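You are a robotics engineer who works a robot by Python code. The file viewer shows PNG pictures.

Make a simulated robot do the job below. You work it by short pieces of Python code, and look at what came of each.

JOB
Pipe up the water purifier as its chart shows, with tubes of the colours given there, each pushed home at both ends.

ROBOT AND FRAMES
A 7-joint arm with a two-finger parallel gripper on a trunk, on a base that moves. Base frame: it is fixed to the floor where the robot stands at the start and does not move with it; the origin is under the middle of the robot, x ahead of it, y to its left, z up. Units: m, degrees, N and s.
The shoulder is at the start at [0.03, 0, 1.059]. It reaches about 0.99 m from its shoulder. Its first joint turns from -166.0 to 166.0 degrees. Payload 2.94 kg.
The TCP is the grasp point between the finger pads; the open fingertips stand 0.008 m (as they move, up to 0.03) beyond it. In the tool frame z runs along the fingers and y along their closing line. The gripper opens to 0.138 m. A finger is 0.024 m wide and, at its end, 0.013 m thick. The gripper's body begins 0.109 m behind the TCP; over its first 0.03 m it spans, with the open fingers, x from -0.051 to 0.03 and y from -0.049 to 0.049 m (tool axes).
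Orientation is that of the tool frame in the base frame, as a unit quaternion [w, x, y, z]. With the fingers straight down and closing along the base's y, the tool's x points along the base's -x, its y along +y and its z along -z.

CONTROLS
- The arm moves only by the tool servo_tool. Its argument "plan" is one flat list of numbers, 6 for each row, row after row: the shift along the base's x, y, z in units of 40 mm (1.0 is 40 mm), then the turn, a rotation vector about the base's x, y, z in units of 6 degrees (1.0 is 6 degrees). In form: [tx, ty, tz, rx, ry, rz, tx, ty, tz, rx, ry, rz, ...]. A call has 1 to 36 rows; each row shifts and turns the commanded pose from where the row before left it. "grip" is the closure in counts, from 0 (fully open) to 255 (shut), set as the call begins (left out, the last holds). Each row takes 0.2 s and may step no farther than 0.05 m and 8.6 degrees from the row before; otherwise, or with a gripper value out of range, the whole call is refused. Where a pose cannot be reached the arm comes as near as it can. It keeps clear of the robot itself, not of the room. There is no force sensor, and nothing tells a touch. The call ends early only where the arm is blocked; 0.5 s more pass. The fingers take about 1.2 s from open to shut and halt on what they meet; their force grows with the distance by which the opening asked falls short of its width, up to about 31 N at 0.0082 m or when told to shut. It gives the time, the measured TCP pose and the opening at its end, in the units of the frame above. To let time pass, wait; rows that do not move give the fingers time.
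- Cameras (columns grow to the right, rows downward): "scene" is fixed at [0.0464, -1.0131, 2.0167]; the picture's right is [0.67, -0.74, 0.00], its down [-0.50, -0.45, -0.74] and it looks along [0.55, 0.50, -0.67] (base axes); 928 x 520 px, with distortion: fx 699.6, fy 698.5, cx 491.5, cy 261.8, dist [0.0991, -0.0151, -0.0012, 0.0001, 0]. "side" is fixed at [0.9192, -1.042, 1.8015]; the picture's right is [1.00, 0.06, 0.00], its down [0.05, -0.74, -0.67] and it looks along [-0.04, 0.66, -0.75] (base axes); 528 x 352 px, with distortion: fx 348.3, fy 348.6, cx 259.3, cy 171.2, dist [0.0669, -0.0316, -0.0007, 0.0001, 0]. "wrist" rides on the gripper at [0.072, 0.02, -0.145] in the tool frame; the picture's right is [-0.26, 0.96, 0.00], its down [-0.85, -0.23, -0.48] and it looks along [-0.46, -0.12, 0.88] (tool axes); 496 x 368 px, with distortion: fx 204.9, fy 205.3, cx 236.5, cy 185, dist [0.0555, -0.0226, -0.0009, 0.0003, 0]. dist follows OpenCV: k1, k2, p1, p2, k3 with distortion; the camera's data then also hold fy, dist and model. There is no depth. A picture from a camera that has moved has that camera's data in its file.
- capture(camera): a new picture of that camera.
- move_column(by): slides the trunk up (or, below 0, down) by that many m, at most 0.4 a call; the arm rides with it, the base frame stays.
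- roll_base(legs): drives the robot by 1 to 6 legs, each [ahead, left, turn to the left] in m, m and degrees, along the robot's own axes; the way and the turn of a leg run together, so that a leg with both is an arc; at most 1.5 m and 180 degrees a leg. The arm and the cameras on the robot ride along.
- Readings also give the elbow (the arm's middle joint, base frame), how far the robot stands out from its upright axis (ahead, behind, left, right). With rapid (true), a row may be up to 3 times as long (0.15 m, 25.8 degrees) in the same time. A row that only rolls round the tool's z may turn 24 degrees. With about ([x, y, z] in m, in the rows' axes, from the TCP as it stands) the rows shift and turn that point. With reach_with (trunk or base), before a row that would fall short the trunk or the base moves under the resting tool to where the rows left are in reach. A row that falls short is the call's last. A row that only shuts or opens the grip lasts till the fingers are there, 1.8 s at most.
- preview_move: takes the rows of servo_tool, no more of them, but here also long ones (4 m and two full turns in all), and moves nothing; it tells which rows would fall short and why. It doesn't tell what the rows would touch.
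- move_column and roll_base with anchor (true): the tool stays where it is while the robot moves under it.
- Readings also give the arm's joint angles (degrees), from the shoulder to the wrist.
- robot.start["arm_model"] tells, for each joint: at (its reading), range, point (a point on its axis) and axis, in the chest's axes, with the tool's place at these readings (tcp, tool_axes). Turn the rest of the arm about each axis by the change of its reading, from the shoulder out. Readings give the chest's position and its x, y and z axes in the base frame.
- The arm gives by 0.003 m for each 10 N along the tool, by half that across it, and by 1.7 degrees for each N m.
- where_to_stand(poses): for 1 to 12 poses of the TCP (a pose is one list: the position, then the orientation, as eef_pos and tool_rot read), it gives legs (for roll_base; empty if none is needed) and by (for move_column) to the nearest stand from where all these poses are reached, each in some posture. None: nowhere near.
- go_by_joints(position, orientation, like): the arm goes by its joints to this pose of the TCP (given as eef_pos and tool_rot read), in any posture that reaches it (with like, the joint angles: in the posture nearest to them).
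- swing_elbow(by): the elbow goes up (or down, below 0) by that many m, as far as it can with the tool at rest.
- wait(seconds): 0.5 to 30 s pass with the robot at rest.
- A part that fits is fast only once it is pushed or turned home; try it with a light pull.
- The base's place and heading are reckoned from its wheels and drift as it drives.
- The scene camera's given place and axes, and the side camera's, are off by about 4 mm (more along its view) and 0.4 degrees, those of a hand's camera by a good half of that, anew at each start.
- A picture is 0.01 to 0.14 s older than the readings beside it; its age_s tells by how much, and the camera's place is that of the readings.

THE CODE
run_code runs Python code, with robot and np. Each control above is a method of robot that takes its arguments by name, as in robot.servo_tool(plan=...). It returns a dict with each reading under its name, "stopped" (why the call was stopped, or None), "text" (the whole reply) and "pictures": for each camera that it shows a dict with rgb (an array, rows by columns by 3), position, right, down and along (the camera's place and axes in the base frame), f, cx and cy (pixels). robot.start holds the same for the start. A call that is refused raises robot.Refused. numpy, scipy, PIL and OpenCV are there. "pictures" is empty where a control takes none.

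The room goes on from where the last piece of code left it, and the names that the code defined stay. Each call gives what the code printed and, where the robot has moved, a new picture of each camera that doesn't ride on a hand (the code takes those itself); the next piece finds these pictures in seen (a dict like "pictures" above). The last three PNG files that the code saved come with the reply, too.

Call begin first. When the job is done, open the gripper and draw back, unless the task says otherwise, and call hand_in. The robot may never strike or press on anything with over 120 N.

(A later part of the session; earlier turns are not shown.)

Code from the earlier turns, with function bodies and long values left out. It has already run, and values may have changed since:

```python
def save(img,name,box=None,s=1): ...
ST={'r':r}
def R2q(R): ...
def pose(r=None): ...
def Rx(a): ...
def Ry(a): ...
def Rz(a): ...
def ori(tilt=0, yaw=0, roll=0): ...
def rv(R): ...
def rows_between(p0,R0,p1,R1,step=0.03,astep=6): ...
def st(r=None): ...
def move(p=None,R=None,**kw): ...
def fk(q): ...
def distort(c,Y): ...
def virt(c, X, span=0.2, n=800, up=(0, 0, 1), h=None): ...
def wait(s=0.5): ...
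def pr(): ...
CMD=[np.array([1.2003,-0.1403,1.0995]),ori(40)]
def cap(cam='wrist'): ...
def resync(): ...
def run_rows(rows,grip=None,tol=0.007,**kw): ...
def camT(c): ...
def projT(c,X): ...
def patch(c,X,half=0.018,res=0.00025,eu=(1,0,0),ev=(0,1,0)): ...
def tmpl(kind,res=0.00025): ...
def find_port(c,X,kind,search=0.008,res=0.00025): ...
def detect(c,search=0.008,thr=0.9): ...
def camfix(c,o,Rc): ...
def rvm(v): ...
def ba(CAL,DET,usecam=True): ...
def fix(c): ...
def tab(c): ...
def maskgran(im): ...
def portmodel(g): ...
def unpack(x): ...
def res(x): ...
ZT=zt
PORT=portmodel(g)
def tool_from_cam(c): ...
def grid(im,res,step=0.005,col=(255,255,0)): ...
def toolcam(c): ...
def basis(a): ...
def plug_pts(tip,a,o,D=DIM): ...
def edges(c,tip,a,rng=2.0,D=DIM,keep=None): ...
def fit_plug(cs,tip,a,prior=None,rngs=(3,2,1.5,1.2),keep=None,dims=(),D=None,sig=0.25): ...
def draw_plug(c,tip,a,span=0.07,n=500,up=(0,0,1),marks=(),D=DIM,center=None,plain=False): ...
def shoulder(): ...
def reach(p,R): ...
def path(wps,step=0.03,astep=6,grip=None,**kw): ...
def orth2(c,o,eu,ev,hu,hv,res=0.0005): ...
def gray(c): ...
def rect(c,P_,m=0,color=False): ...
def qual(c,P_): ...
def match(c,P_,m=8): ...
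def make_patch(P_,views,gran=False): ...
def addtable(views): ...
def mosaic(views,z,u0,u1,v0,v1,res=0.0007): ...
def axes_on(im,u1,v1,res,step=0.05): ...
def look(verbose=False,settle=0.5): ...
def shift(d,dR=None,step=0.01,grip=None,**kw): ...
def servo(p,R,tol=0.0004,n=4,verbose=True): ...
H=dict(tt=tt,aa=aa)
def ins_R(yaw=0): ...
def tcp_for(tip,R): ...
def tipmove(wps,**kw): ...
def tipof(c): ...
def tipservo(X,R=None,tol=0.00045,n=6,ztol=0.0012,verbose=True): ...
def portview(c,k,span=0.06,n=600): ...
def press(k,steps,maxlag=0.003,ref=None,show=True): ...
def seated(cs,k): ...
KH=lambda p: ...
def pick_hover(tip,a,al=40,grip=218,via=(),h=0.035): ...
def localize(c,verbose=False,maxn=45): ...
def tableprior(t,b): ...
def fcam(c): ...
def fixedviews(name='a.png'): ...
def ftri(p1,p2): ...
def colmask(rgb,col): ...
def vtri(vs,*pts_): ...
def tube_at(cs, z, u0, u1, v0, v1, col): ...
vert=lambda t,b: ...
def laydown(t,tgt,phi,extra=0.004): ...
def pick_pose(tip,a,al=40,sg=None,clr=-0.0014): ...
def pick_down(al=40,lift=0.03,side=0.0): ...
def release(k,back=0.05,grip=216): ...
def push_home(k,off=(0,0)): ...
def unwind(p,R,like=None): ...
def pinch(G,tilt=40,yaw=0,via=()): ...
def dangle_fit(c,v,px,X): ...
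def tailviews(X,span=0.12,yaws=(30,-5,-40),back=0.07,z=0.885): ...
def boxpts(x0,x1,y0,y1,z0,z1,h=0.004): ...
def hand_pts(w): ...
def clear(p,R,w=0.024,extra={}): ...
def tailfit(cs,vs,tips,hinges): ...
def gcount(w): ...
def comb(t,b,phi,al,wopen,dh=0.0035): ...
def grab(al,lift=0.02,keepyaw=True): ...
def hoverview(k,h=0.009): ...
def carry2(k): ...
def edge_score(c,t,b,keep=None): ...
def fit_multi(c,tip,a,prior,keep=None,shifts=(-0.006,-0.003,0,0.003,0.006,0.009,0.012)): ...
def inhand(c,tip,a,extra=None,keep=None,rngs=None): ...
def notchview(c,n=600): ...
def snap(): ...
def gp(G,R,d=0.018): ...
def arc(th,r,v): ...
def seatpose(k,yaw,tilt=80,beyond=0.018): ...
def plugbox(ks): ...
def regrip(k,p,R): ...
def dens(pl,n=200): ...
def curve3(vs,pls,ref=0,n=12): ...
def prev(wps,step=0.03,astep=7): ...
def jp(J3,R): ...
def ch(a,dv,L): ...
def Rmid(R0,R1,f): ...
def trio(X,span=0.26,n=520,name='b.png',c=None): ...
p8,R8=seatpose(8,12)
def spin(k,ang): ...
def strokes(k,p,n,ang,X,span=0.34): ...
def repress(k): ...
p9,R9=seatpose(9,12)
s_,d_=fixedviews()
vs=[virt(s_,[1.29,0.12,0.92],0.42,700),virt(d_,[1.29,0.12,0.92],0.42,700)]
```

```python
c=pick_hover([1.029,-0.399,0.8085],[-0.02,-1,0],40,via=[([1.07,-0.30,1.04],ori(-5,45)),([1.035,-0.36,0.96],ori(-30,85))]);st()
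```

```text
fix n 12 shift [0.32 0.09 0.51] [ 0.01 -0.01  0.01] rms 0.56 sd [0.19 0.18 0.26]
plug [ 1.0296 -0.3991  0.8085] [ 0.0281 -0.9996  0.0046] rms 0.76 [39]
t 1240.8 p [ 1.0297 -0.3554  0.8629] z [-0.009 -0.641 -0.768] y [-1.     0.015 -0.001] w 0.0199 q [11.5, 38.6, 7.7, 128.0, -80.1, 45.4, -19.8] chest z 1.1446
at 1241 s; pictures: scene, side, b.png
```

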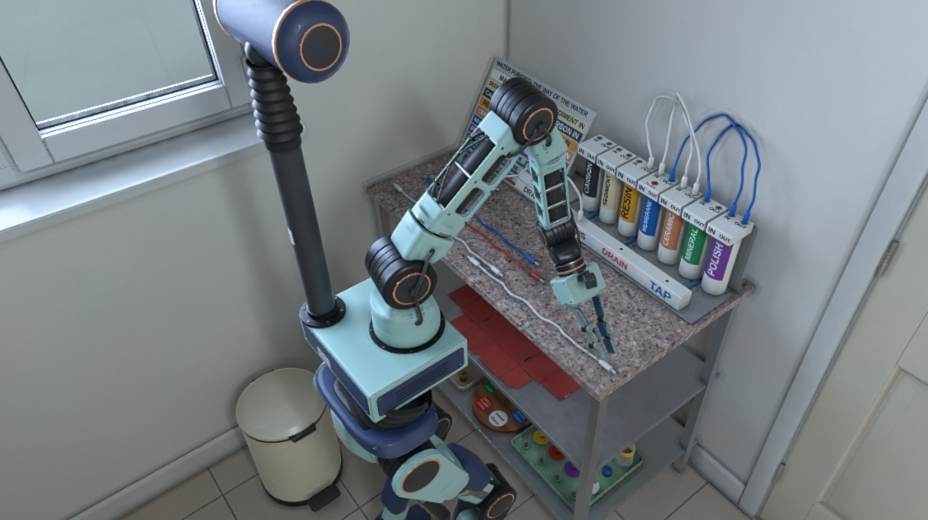

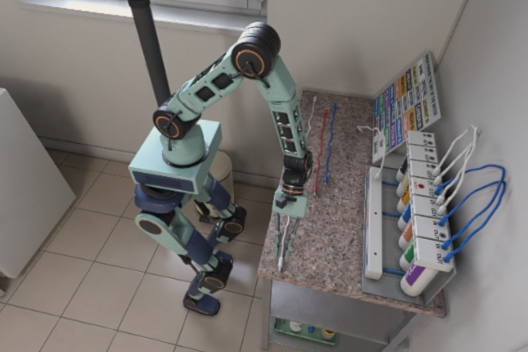

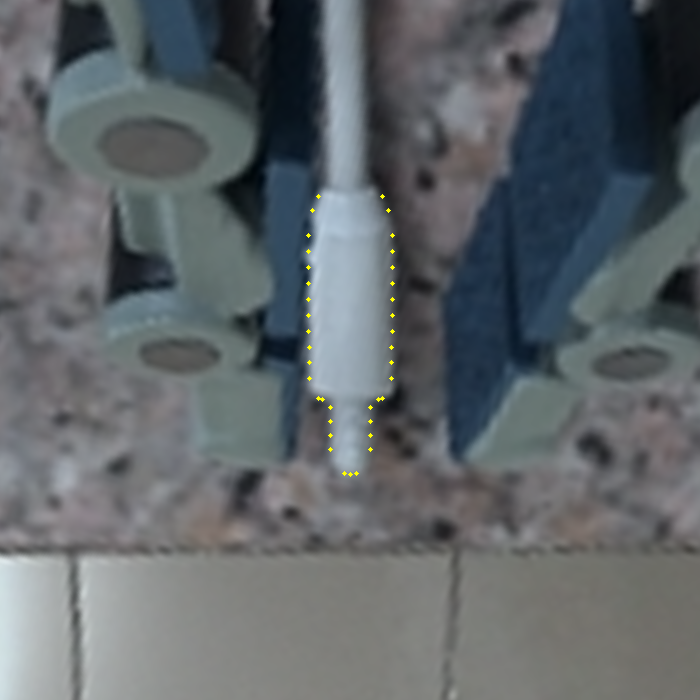

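```python
pick_down(40)
def gripok(al):
    a_=np.degrees(np.arctan2(H['aa'][2],H['aa'][0]));by=1000*(H['aa']@(H['tt']-[0.012,0,0.0275]));return abs(a_-al)<4 and 15<by<19 and 0.0115<ST['c']['w']<0.0142
assert gripok(40)
Ri=ins_R();Rl=Rx(-25)@Ri;R0=CMD[1].copy()
tipmove([([1.03,-0.40,0.90],Rmid(R0,Rl,0.15)),([1.032,-0.39,1.02],Rmid(R0,Rl,0.5)),([1.06,-0.37,1.125],Rmid(R0,Rl,0.75)),([1.14,-0.33,1.145],Rl)],step=0.02,astep=5)
fixedviews();st()
```

```text
moved [0.3 0.  0. ] rms 0.62
down [ 0.01  0.92 -0.06]
  scores [(36.3, 0.0), (35.5, 0.1), (35.1, 0.1), (25.2, 11.4), (25.1, 11.4)]
w 0.0135 tt [0.0202 0.0003 0.0448] alpha 39.5 [ 0.7715 -0.0033  0.6362] rms 0.62 [27] tip beyond fingers 17.4
t 1254.6 p [ 1.1187 -0.3127  1.1839] z [ 0.769 -0.267 -0.581] y [-0.005  0.906 -0.423] w 0.0135 q [-1.9, -15.5, -18.4, 136.9, -62.2, 6.7, 28.9] chest z 1.1445
at 1255 s; pictures: scene, side, b.png, a.png
```

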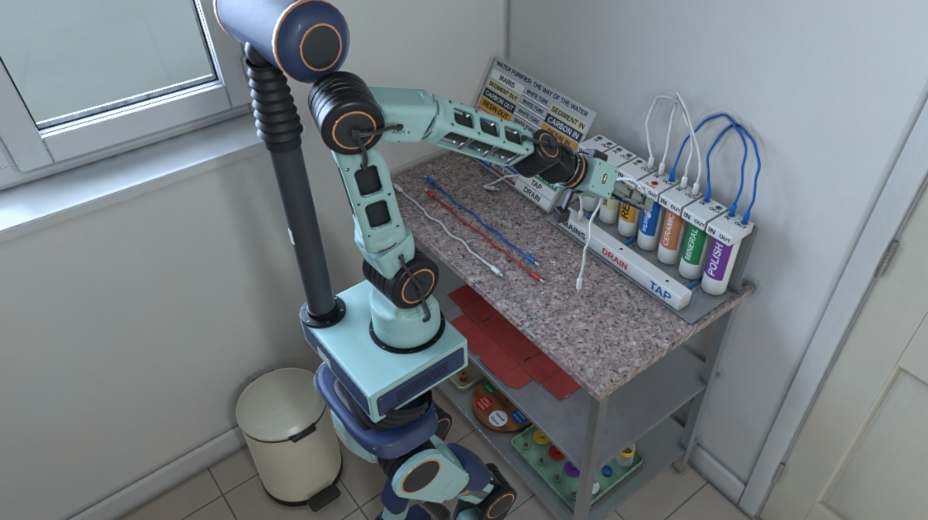

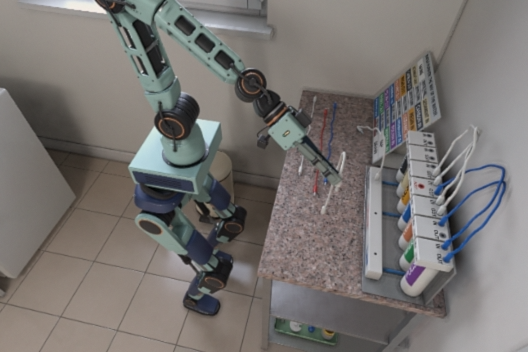

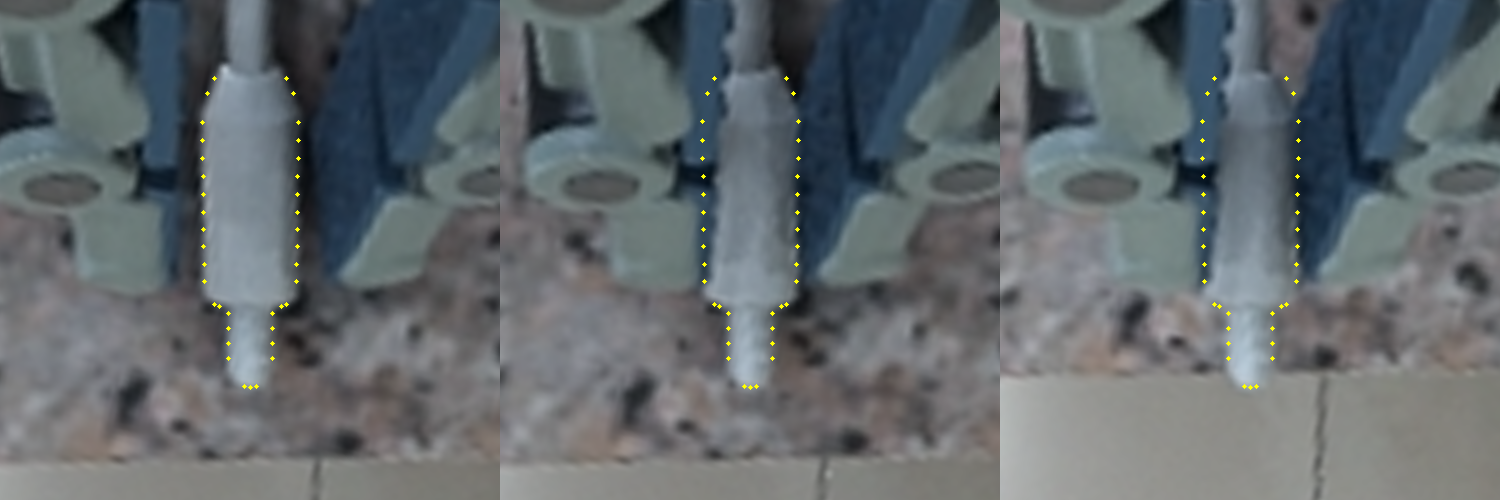

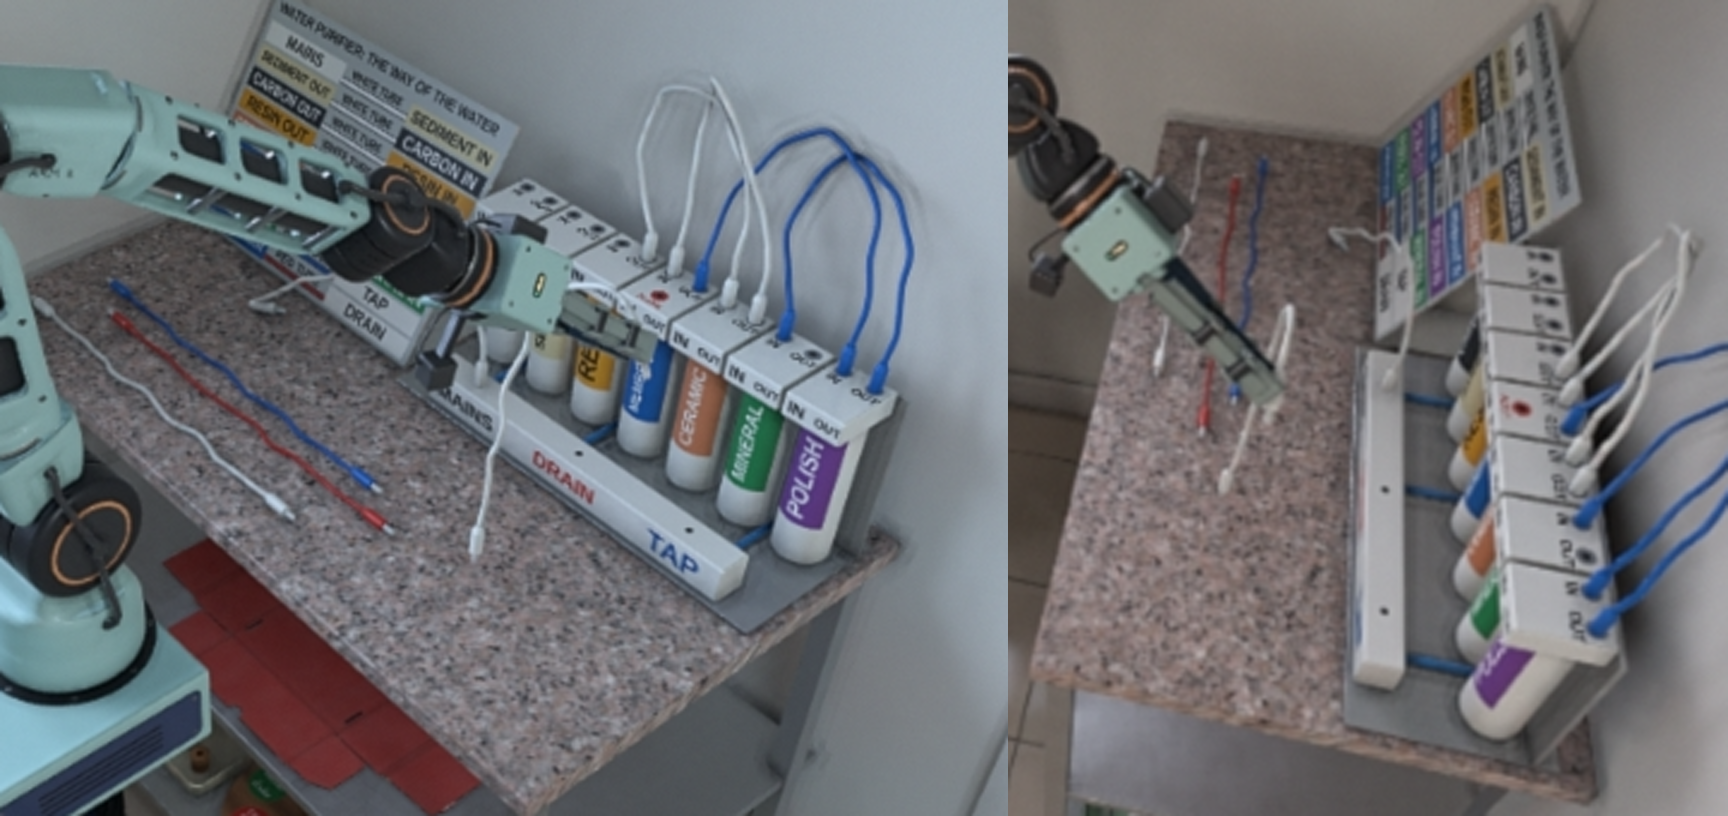

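```python
k=4;vp=PORT[k][1]
tipmove([([1.17,-0.29,1.145],Rl),([1.17,vp-0.05,1.145],Rl)],step=0.015,astep=4);wait(1)
tipmove([([1.172,vp-0.05,1.11],Rl),([1.23,vp-0.045,1.06],Rl),([1.29,vp-0.03,1.03],Rx(-15)@Ri),([1.35,vp-0.005,1.03],Ri)],step=0.015,astep=4)
trio([1.29,0.02,0.93],span=0.3,name='b.png')
tipmove([(PORT[k]+[0,0,0.013],Ri)],step=0.012);hoverview(k)
```

```text
tip e [-0.89  0.05 -2.85] [ 0.12 -0.18  0.  ] n 18 [0.1  0.16 0.12]
 tip e [-0.19 -0.49 -0.88] [ 0.1  -0.07  0.  ] n 19 [0.1  0.13 0.13]
t 1275.8 p [ 1.4064 -0.0634  1.0706] z [ 0.771  0.002 -0.637] y [-0.     1.     0.003] w 0.0135 q [-1.9, 35.2, 10.3, 91.0, -73.2, 12.4, 75.2] chest z 1.1454
at 1277 s; pictures: scene, side, b.png, a.png, c.png
```

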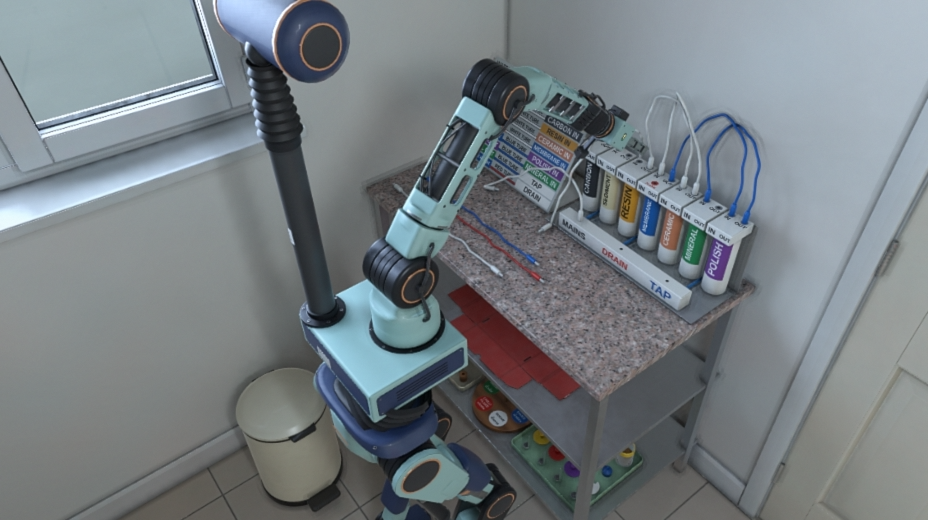

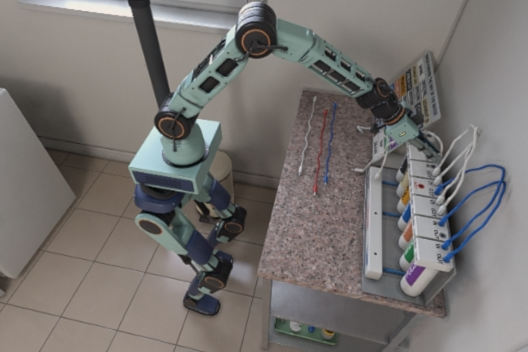

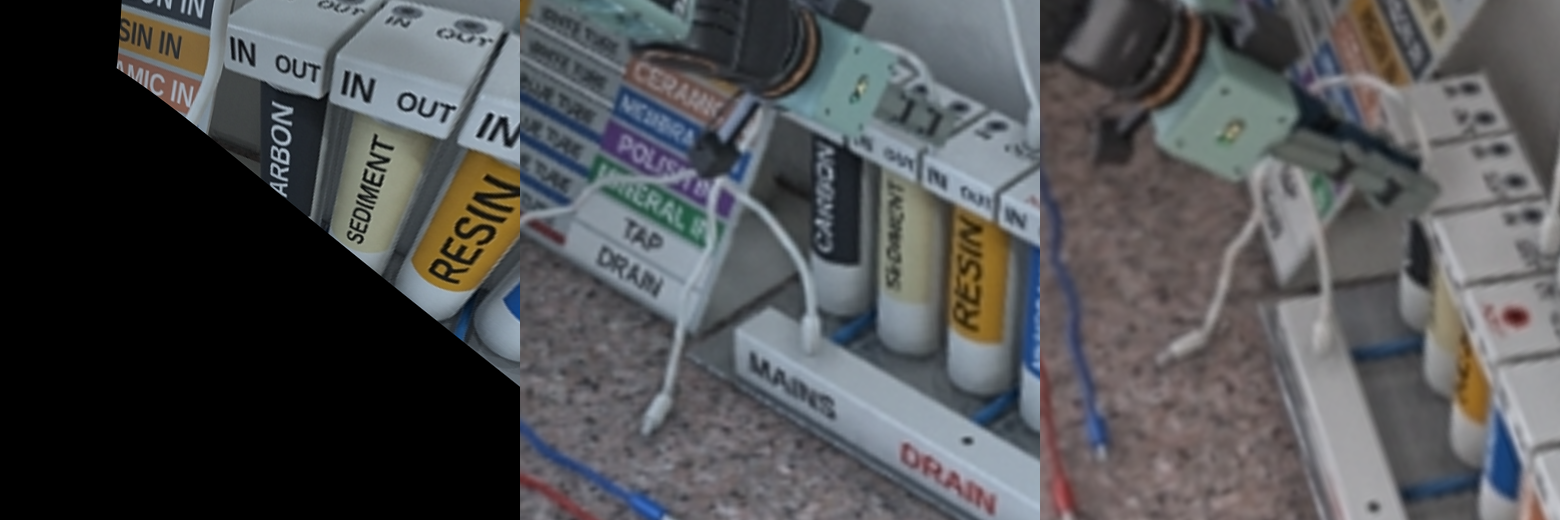

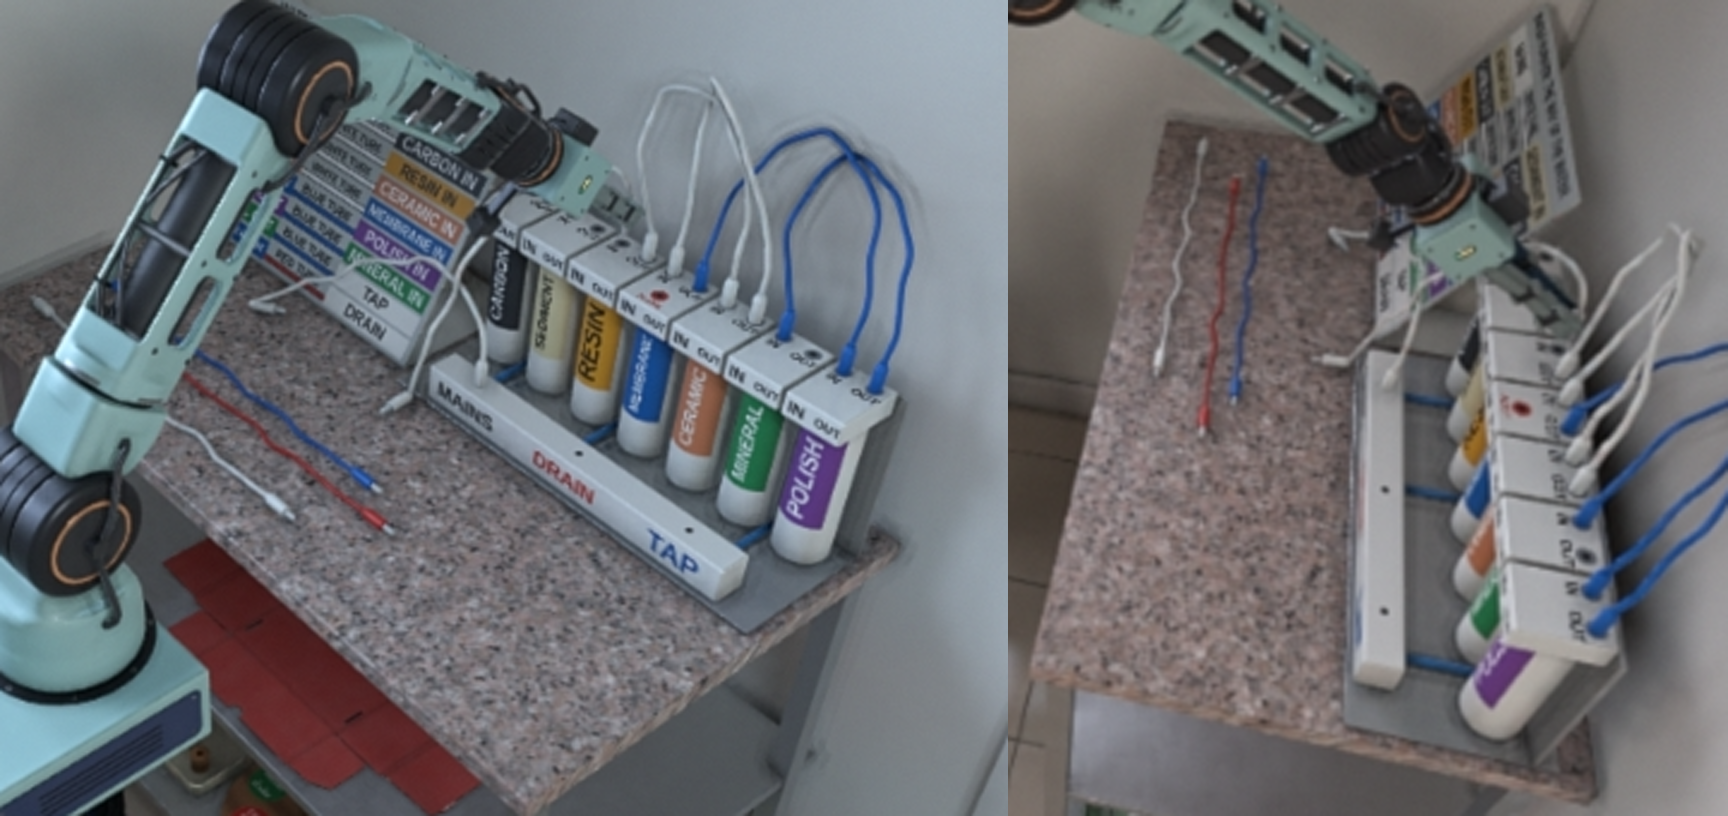

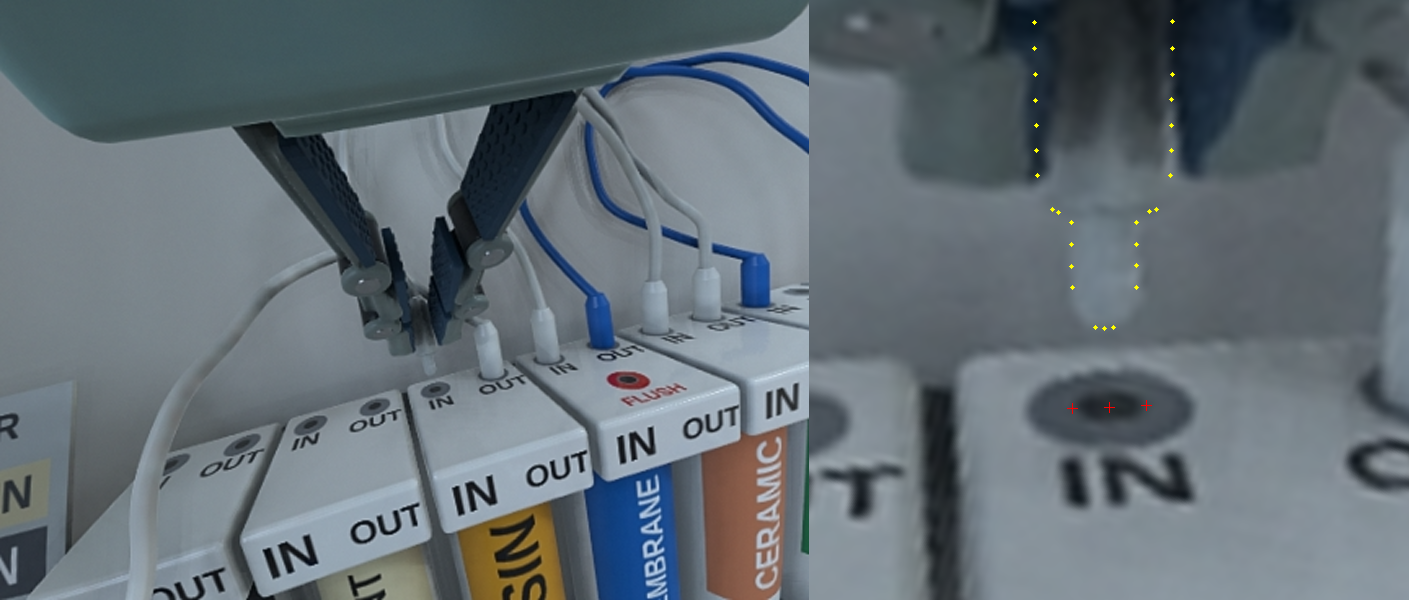

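```python
ok=push_home(4,(0,0.0002));print(ok)
if ok: release(4);fixedviews()
st()
```

```text
start [-0.71 -0.03  2.93] n 18 [0.09 0.12 0.11]
 depth/lag: -0.9/-0.0(-0.4,0.1;17) 0.6/0.4(-0.3,0.1;19) 2.2/0.8(-0.3,0.0;9) 3.2/1.8(-0.4,-0.0;19) 4.2/2.9(-0.4,-0.0;19) 6.9/2.2(-0.4,-0.0;19) 7.2/3.8(-0.6,-0.1;21) 8.1/5.0(-0.6,-0.1;7) 8.4/6.7(-0.6,-0.1;20) 9.0/8.0(-0.6,-0.1;19) 9.5/9.6(-0.6,-0.1;10) 13.5/7.6(-0.5,-0.2;17) 13.6/9.5(-0.4,-0.2;19) 13.5/0.1(-0.7,-0.2;19) 13.6/-1.8(-0.7,-0.2;16) 13.5/5.1(-0.6,-0.2;18) 13.6/9.1(-0.2,-0.2;11) 13.6/0.8(-0.4,-0.2;18)
home 13.60, under the pull 13.65, at last 13.63, w 0.0135
True
fix n 22 shift [0.11 0.48 0.58] [-0.04 -0.    0.13] rms 0.61 sd [0.1  0.23 0.13]
seat 4 [ -0.03   0.01 -13.21] [0.4 0. ] 0.3
t 1313.8 p [ 1.3673 -0.0649  1.0772] z [ 0.774  0.003 -0.633] y [-0.002  1.     0.003] w 0.0213 q [-14.9, 29.0, -6.5, 99.8, -74.4, 5.4, 83.0] chest z 1.1443
at 1314 s; pictures: scene, side, c.png, b.png, a.png
```

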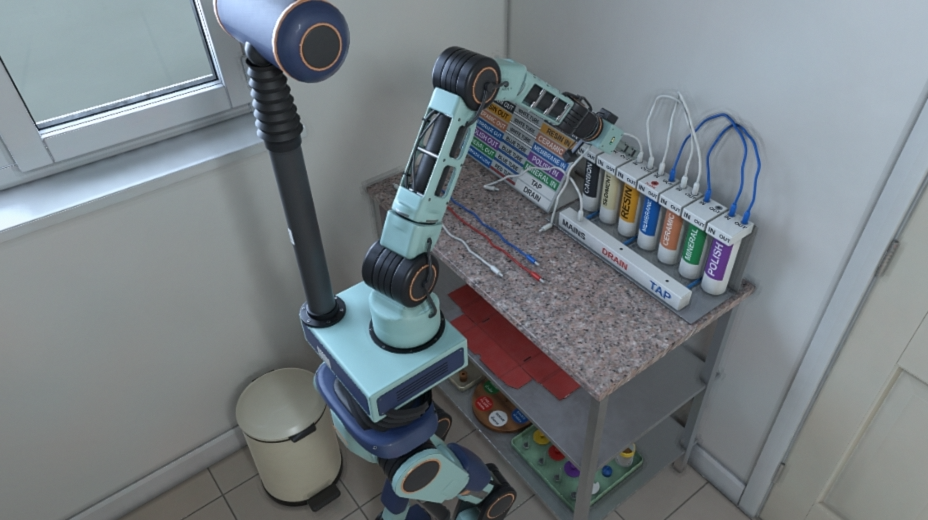

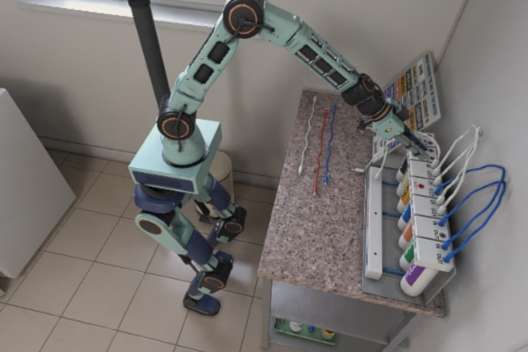

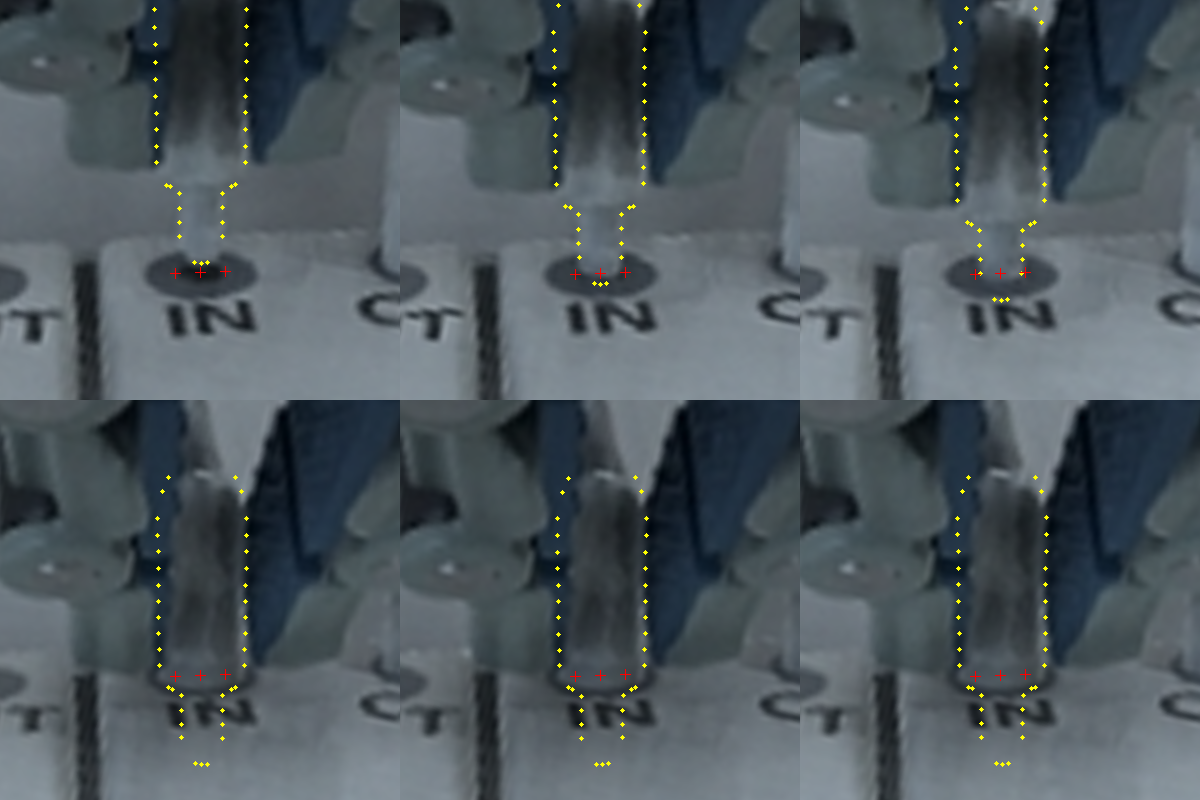

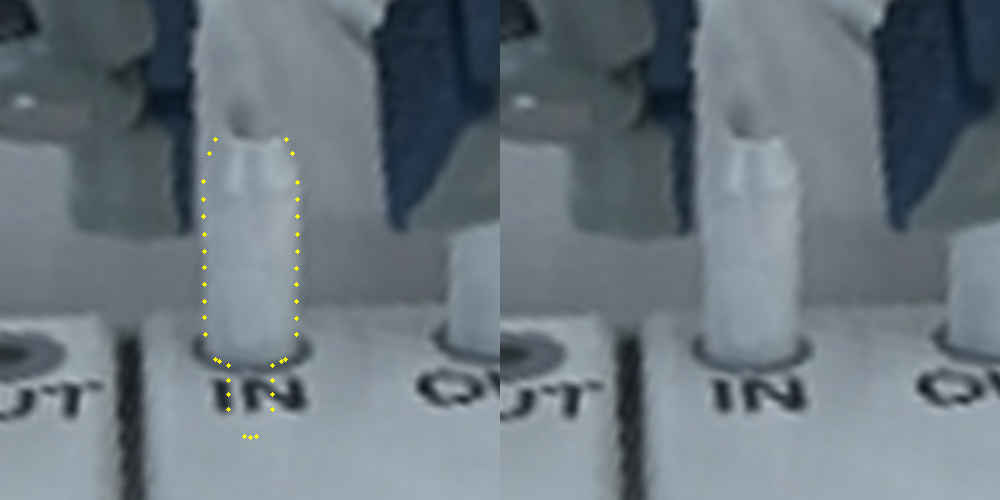

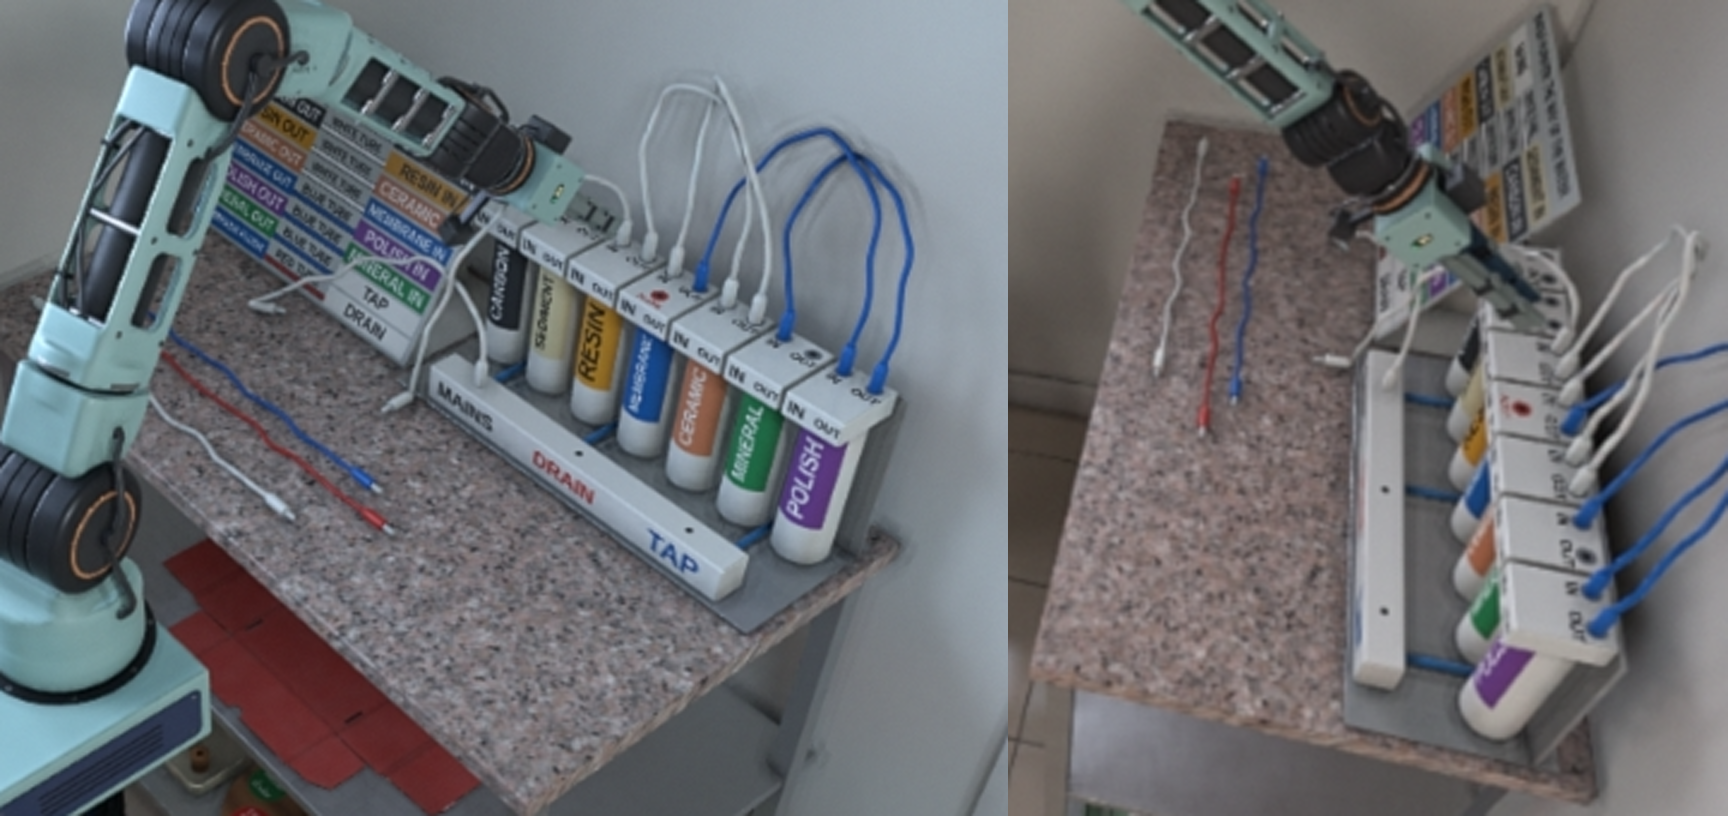

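```python
X,e=ftri((401,400),(1335,361));print(X,e)
path([([1.30,-0.08,1.12],ori(45,0)),([1.17,-0.06,1.12],ori(25,0))],step=0.025)
unwind([1.12,-0.02,1.08],ori(15,0))
X[2]=ZT+0.0066
move([1.14,X[1],0.95],ori(15,15),grip=100)
cs,vs=tailviews(X,back=0.075);st()
```

```text
[1.2485 0.0681 0.8121] [0.0003, 0.0003]
t 1319.3 p [ 1.121  -0.0199  1.0791] z [ 0.256  0.005 -0.967] y [0.001 1.    0.005] w 0.0213 q [-34.9, 9.1, -17.6, 112.3, -2.5, 44.8, 20.0] chest z 1.1434 
t 1326.6 p [1.1717 0.109  0.8852] z [ 0.199 -0.169 -0.965] y [ 0.639  0.769 -0.003] w 0.084 q [-56.9, 49.9, -33.4, 90.9, 15.6, 41.4, 63.4] chest z 1.1434
at 1327 s; pictures: scene, side, b.png
```

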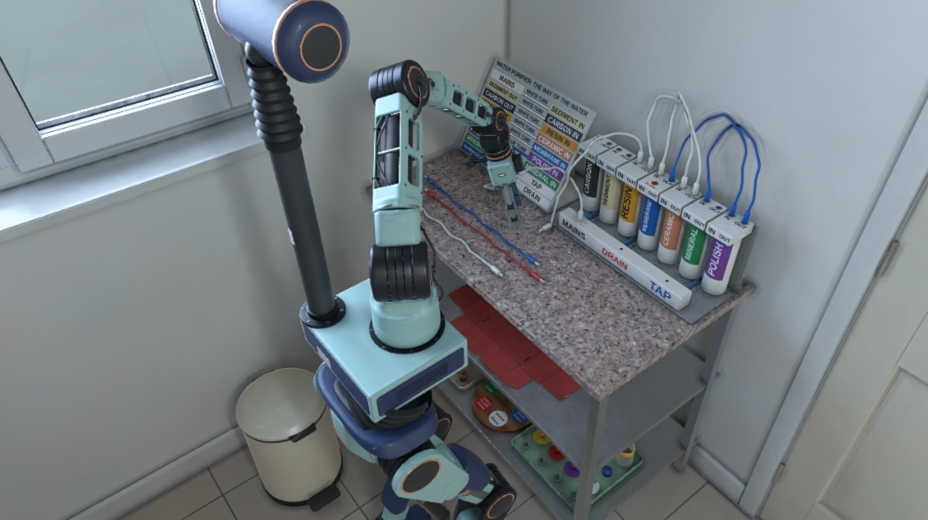

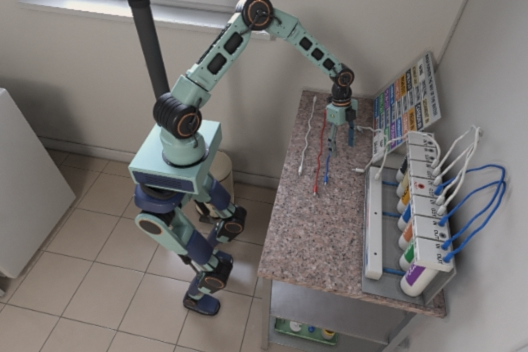

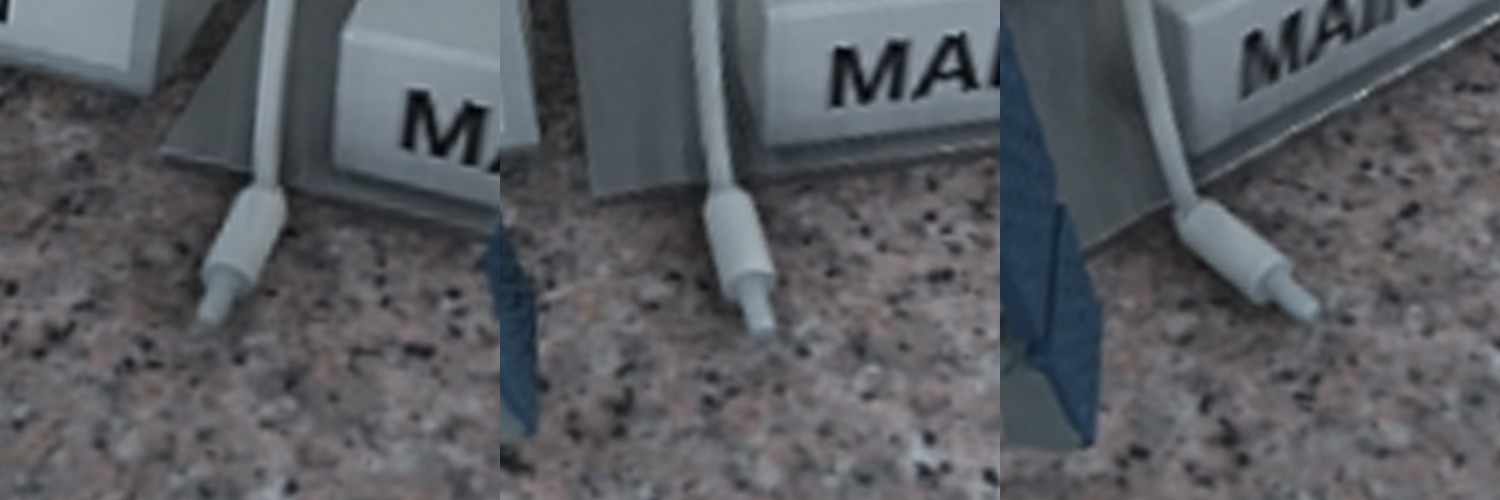

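```python
t,b=tailfit(cs,vs,[(207,322),(763,332),(1312,313)],[(266,197),(723,197),(1193,215)])
pp,Rp=pick_pose(t,[b[0],b[1],0],10);print(clear(pp,Rp,0.03),reach(pp,Rp))
```

```text
0.0004 0.0005 [1.2249 0.07   0.8086] [-0.9993 -0.02    0.0313] rms 0.65 [0.15 0.09 0.21] h 6.8 hinge [1.2713 0.0709 0.8072] phi 181
{'finger': '4 plate, table 0', 'body': '20 heads, table 131', 'cam': '102 heads, table 167'} 0.6788782619776302
at 1327 s; pictures: c.png
```

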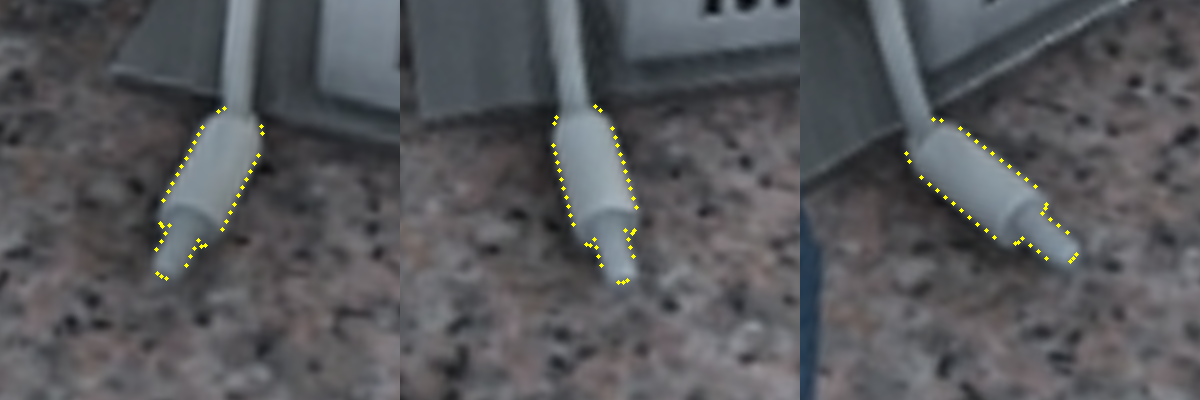

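```python
comb(t,b,181,10,0.03);st()
```

```text
{'finger': '4 plate, table 4', 'body': '20 heads, table 134', 'cam': '103 heads, table 171'} {'finger': '4 plate, table 0', 'body': '20 heads, table 131', 'cam': '102 heads, table 167'}
at [ 0.  -0.7  3.6]
plug [1.2241 0.0698 0.8086] [-0.9994 -0.0333  0.0042] rms 0.62
t 1335.5 p [1.2587 0.0698 0.8348] z [-0.17  -0.003 -0.985] y [-0.018  1.    -0.   ] w 0.0199 q [-23.6, 70.5, -11.3, 47.3, 14.4, 72.5, 12.8] chest z 1.1434
at 1336 s; pictures: scene, side, b.png
```

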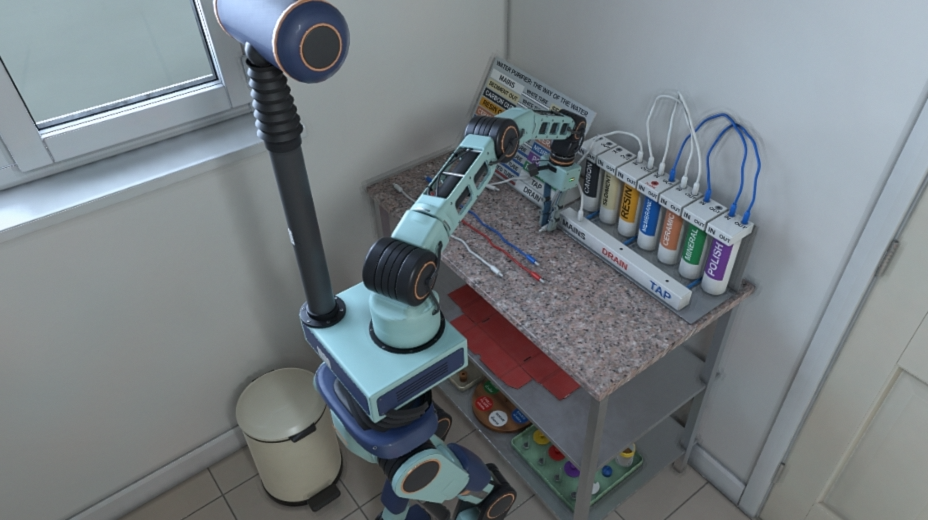

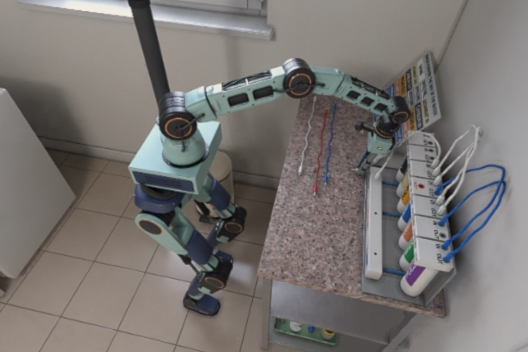

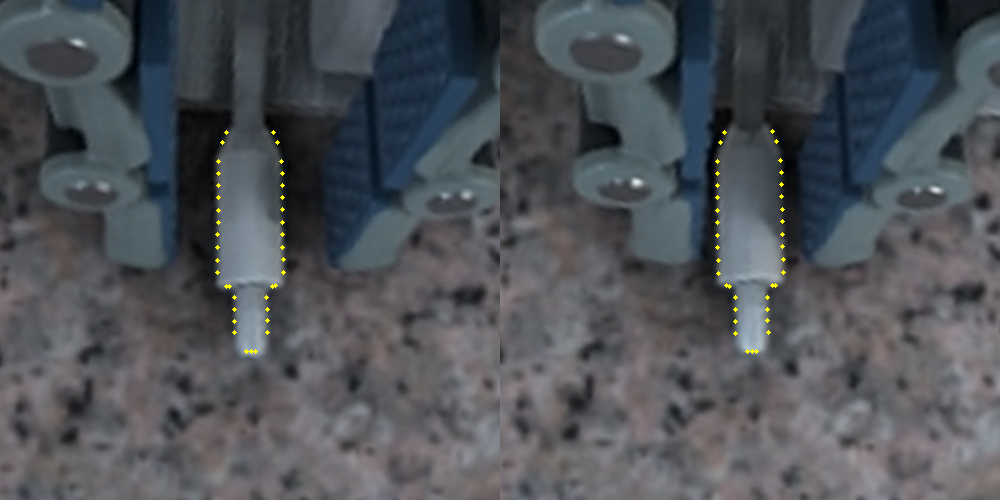

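```python
grab(10);assert gripok(10)
k=1;Ri=ins_R();v0=(CMD[0]+CMD[1]@H['tt'])[1];v1=PORT[k][1]
tipmove([([1.19,v0,0.92],ori(15,0)),([1.26,(v0+v1)/2,1.04],ori(55,0)),([1.34,v1,1.05],Ri),(PORT[k]+[0,0,0.018],Ri)],step=0.02,astep=5)
hoverview(k)
```

```text
{'finger': '5 plate, table 0', 'body': '21 heads, table 131', 'cam': '103 heads, table 167'}
down [-0.42  0.24 -0.05]
  scores [(31.1, 0.1), (30.6, 0.1), (30.4, 0.1), (16.2, 3.6), (14.8, -6.3)]
w 0.0124 tt [0.0283 0.0008 0.0276] alpha 9.8 [0.9855 0.0078 0.1697] rms 0.58 [26] tip beyond fingers 16.1
 tip e [  1.63   0.71 -11.25] [0.39 0.05 0.  ] n 4 [0.16 0.1  0.1 ]
 tip e [-0.05  0.23 -0.62] [0.35 0.08 0.  ] n 4 [0.15 0.1  0.09]
t 1347.9 p [1.4051 0.0407 1.0572] z [ 0.986 -0.009 -0.168] y [ 0.007  1.    -0.014] w 0.0124 q [-64.5, 68.4, -62.5, 99.3, 16.8, -29.2, 44.9] chest z 1.1442
at 1348 s; pictures: scene, side, b.png, a.png, c.png
```

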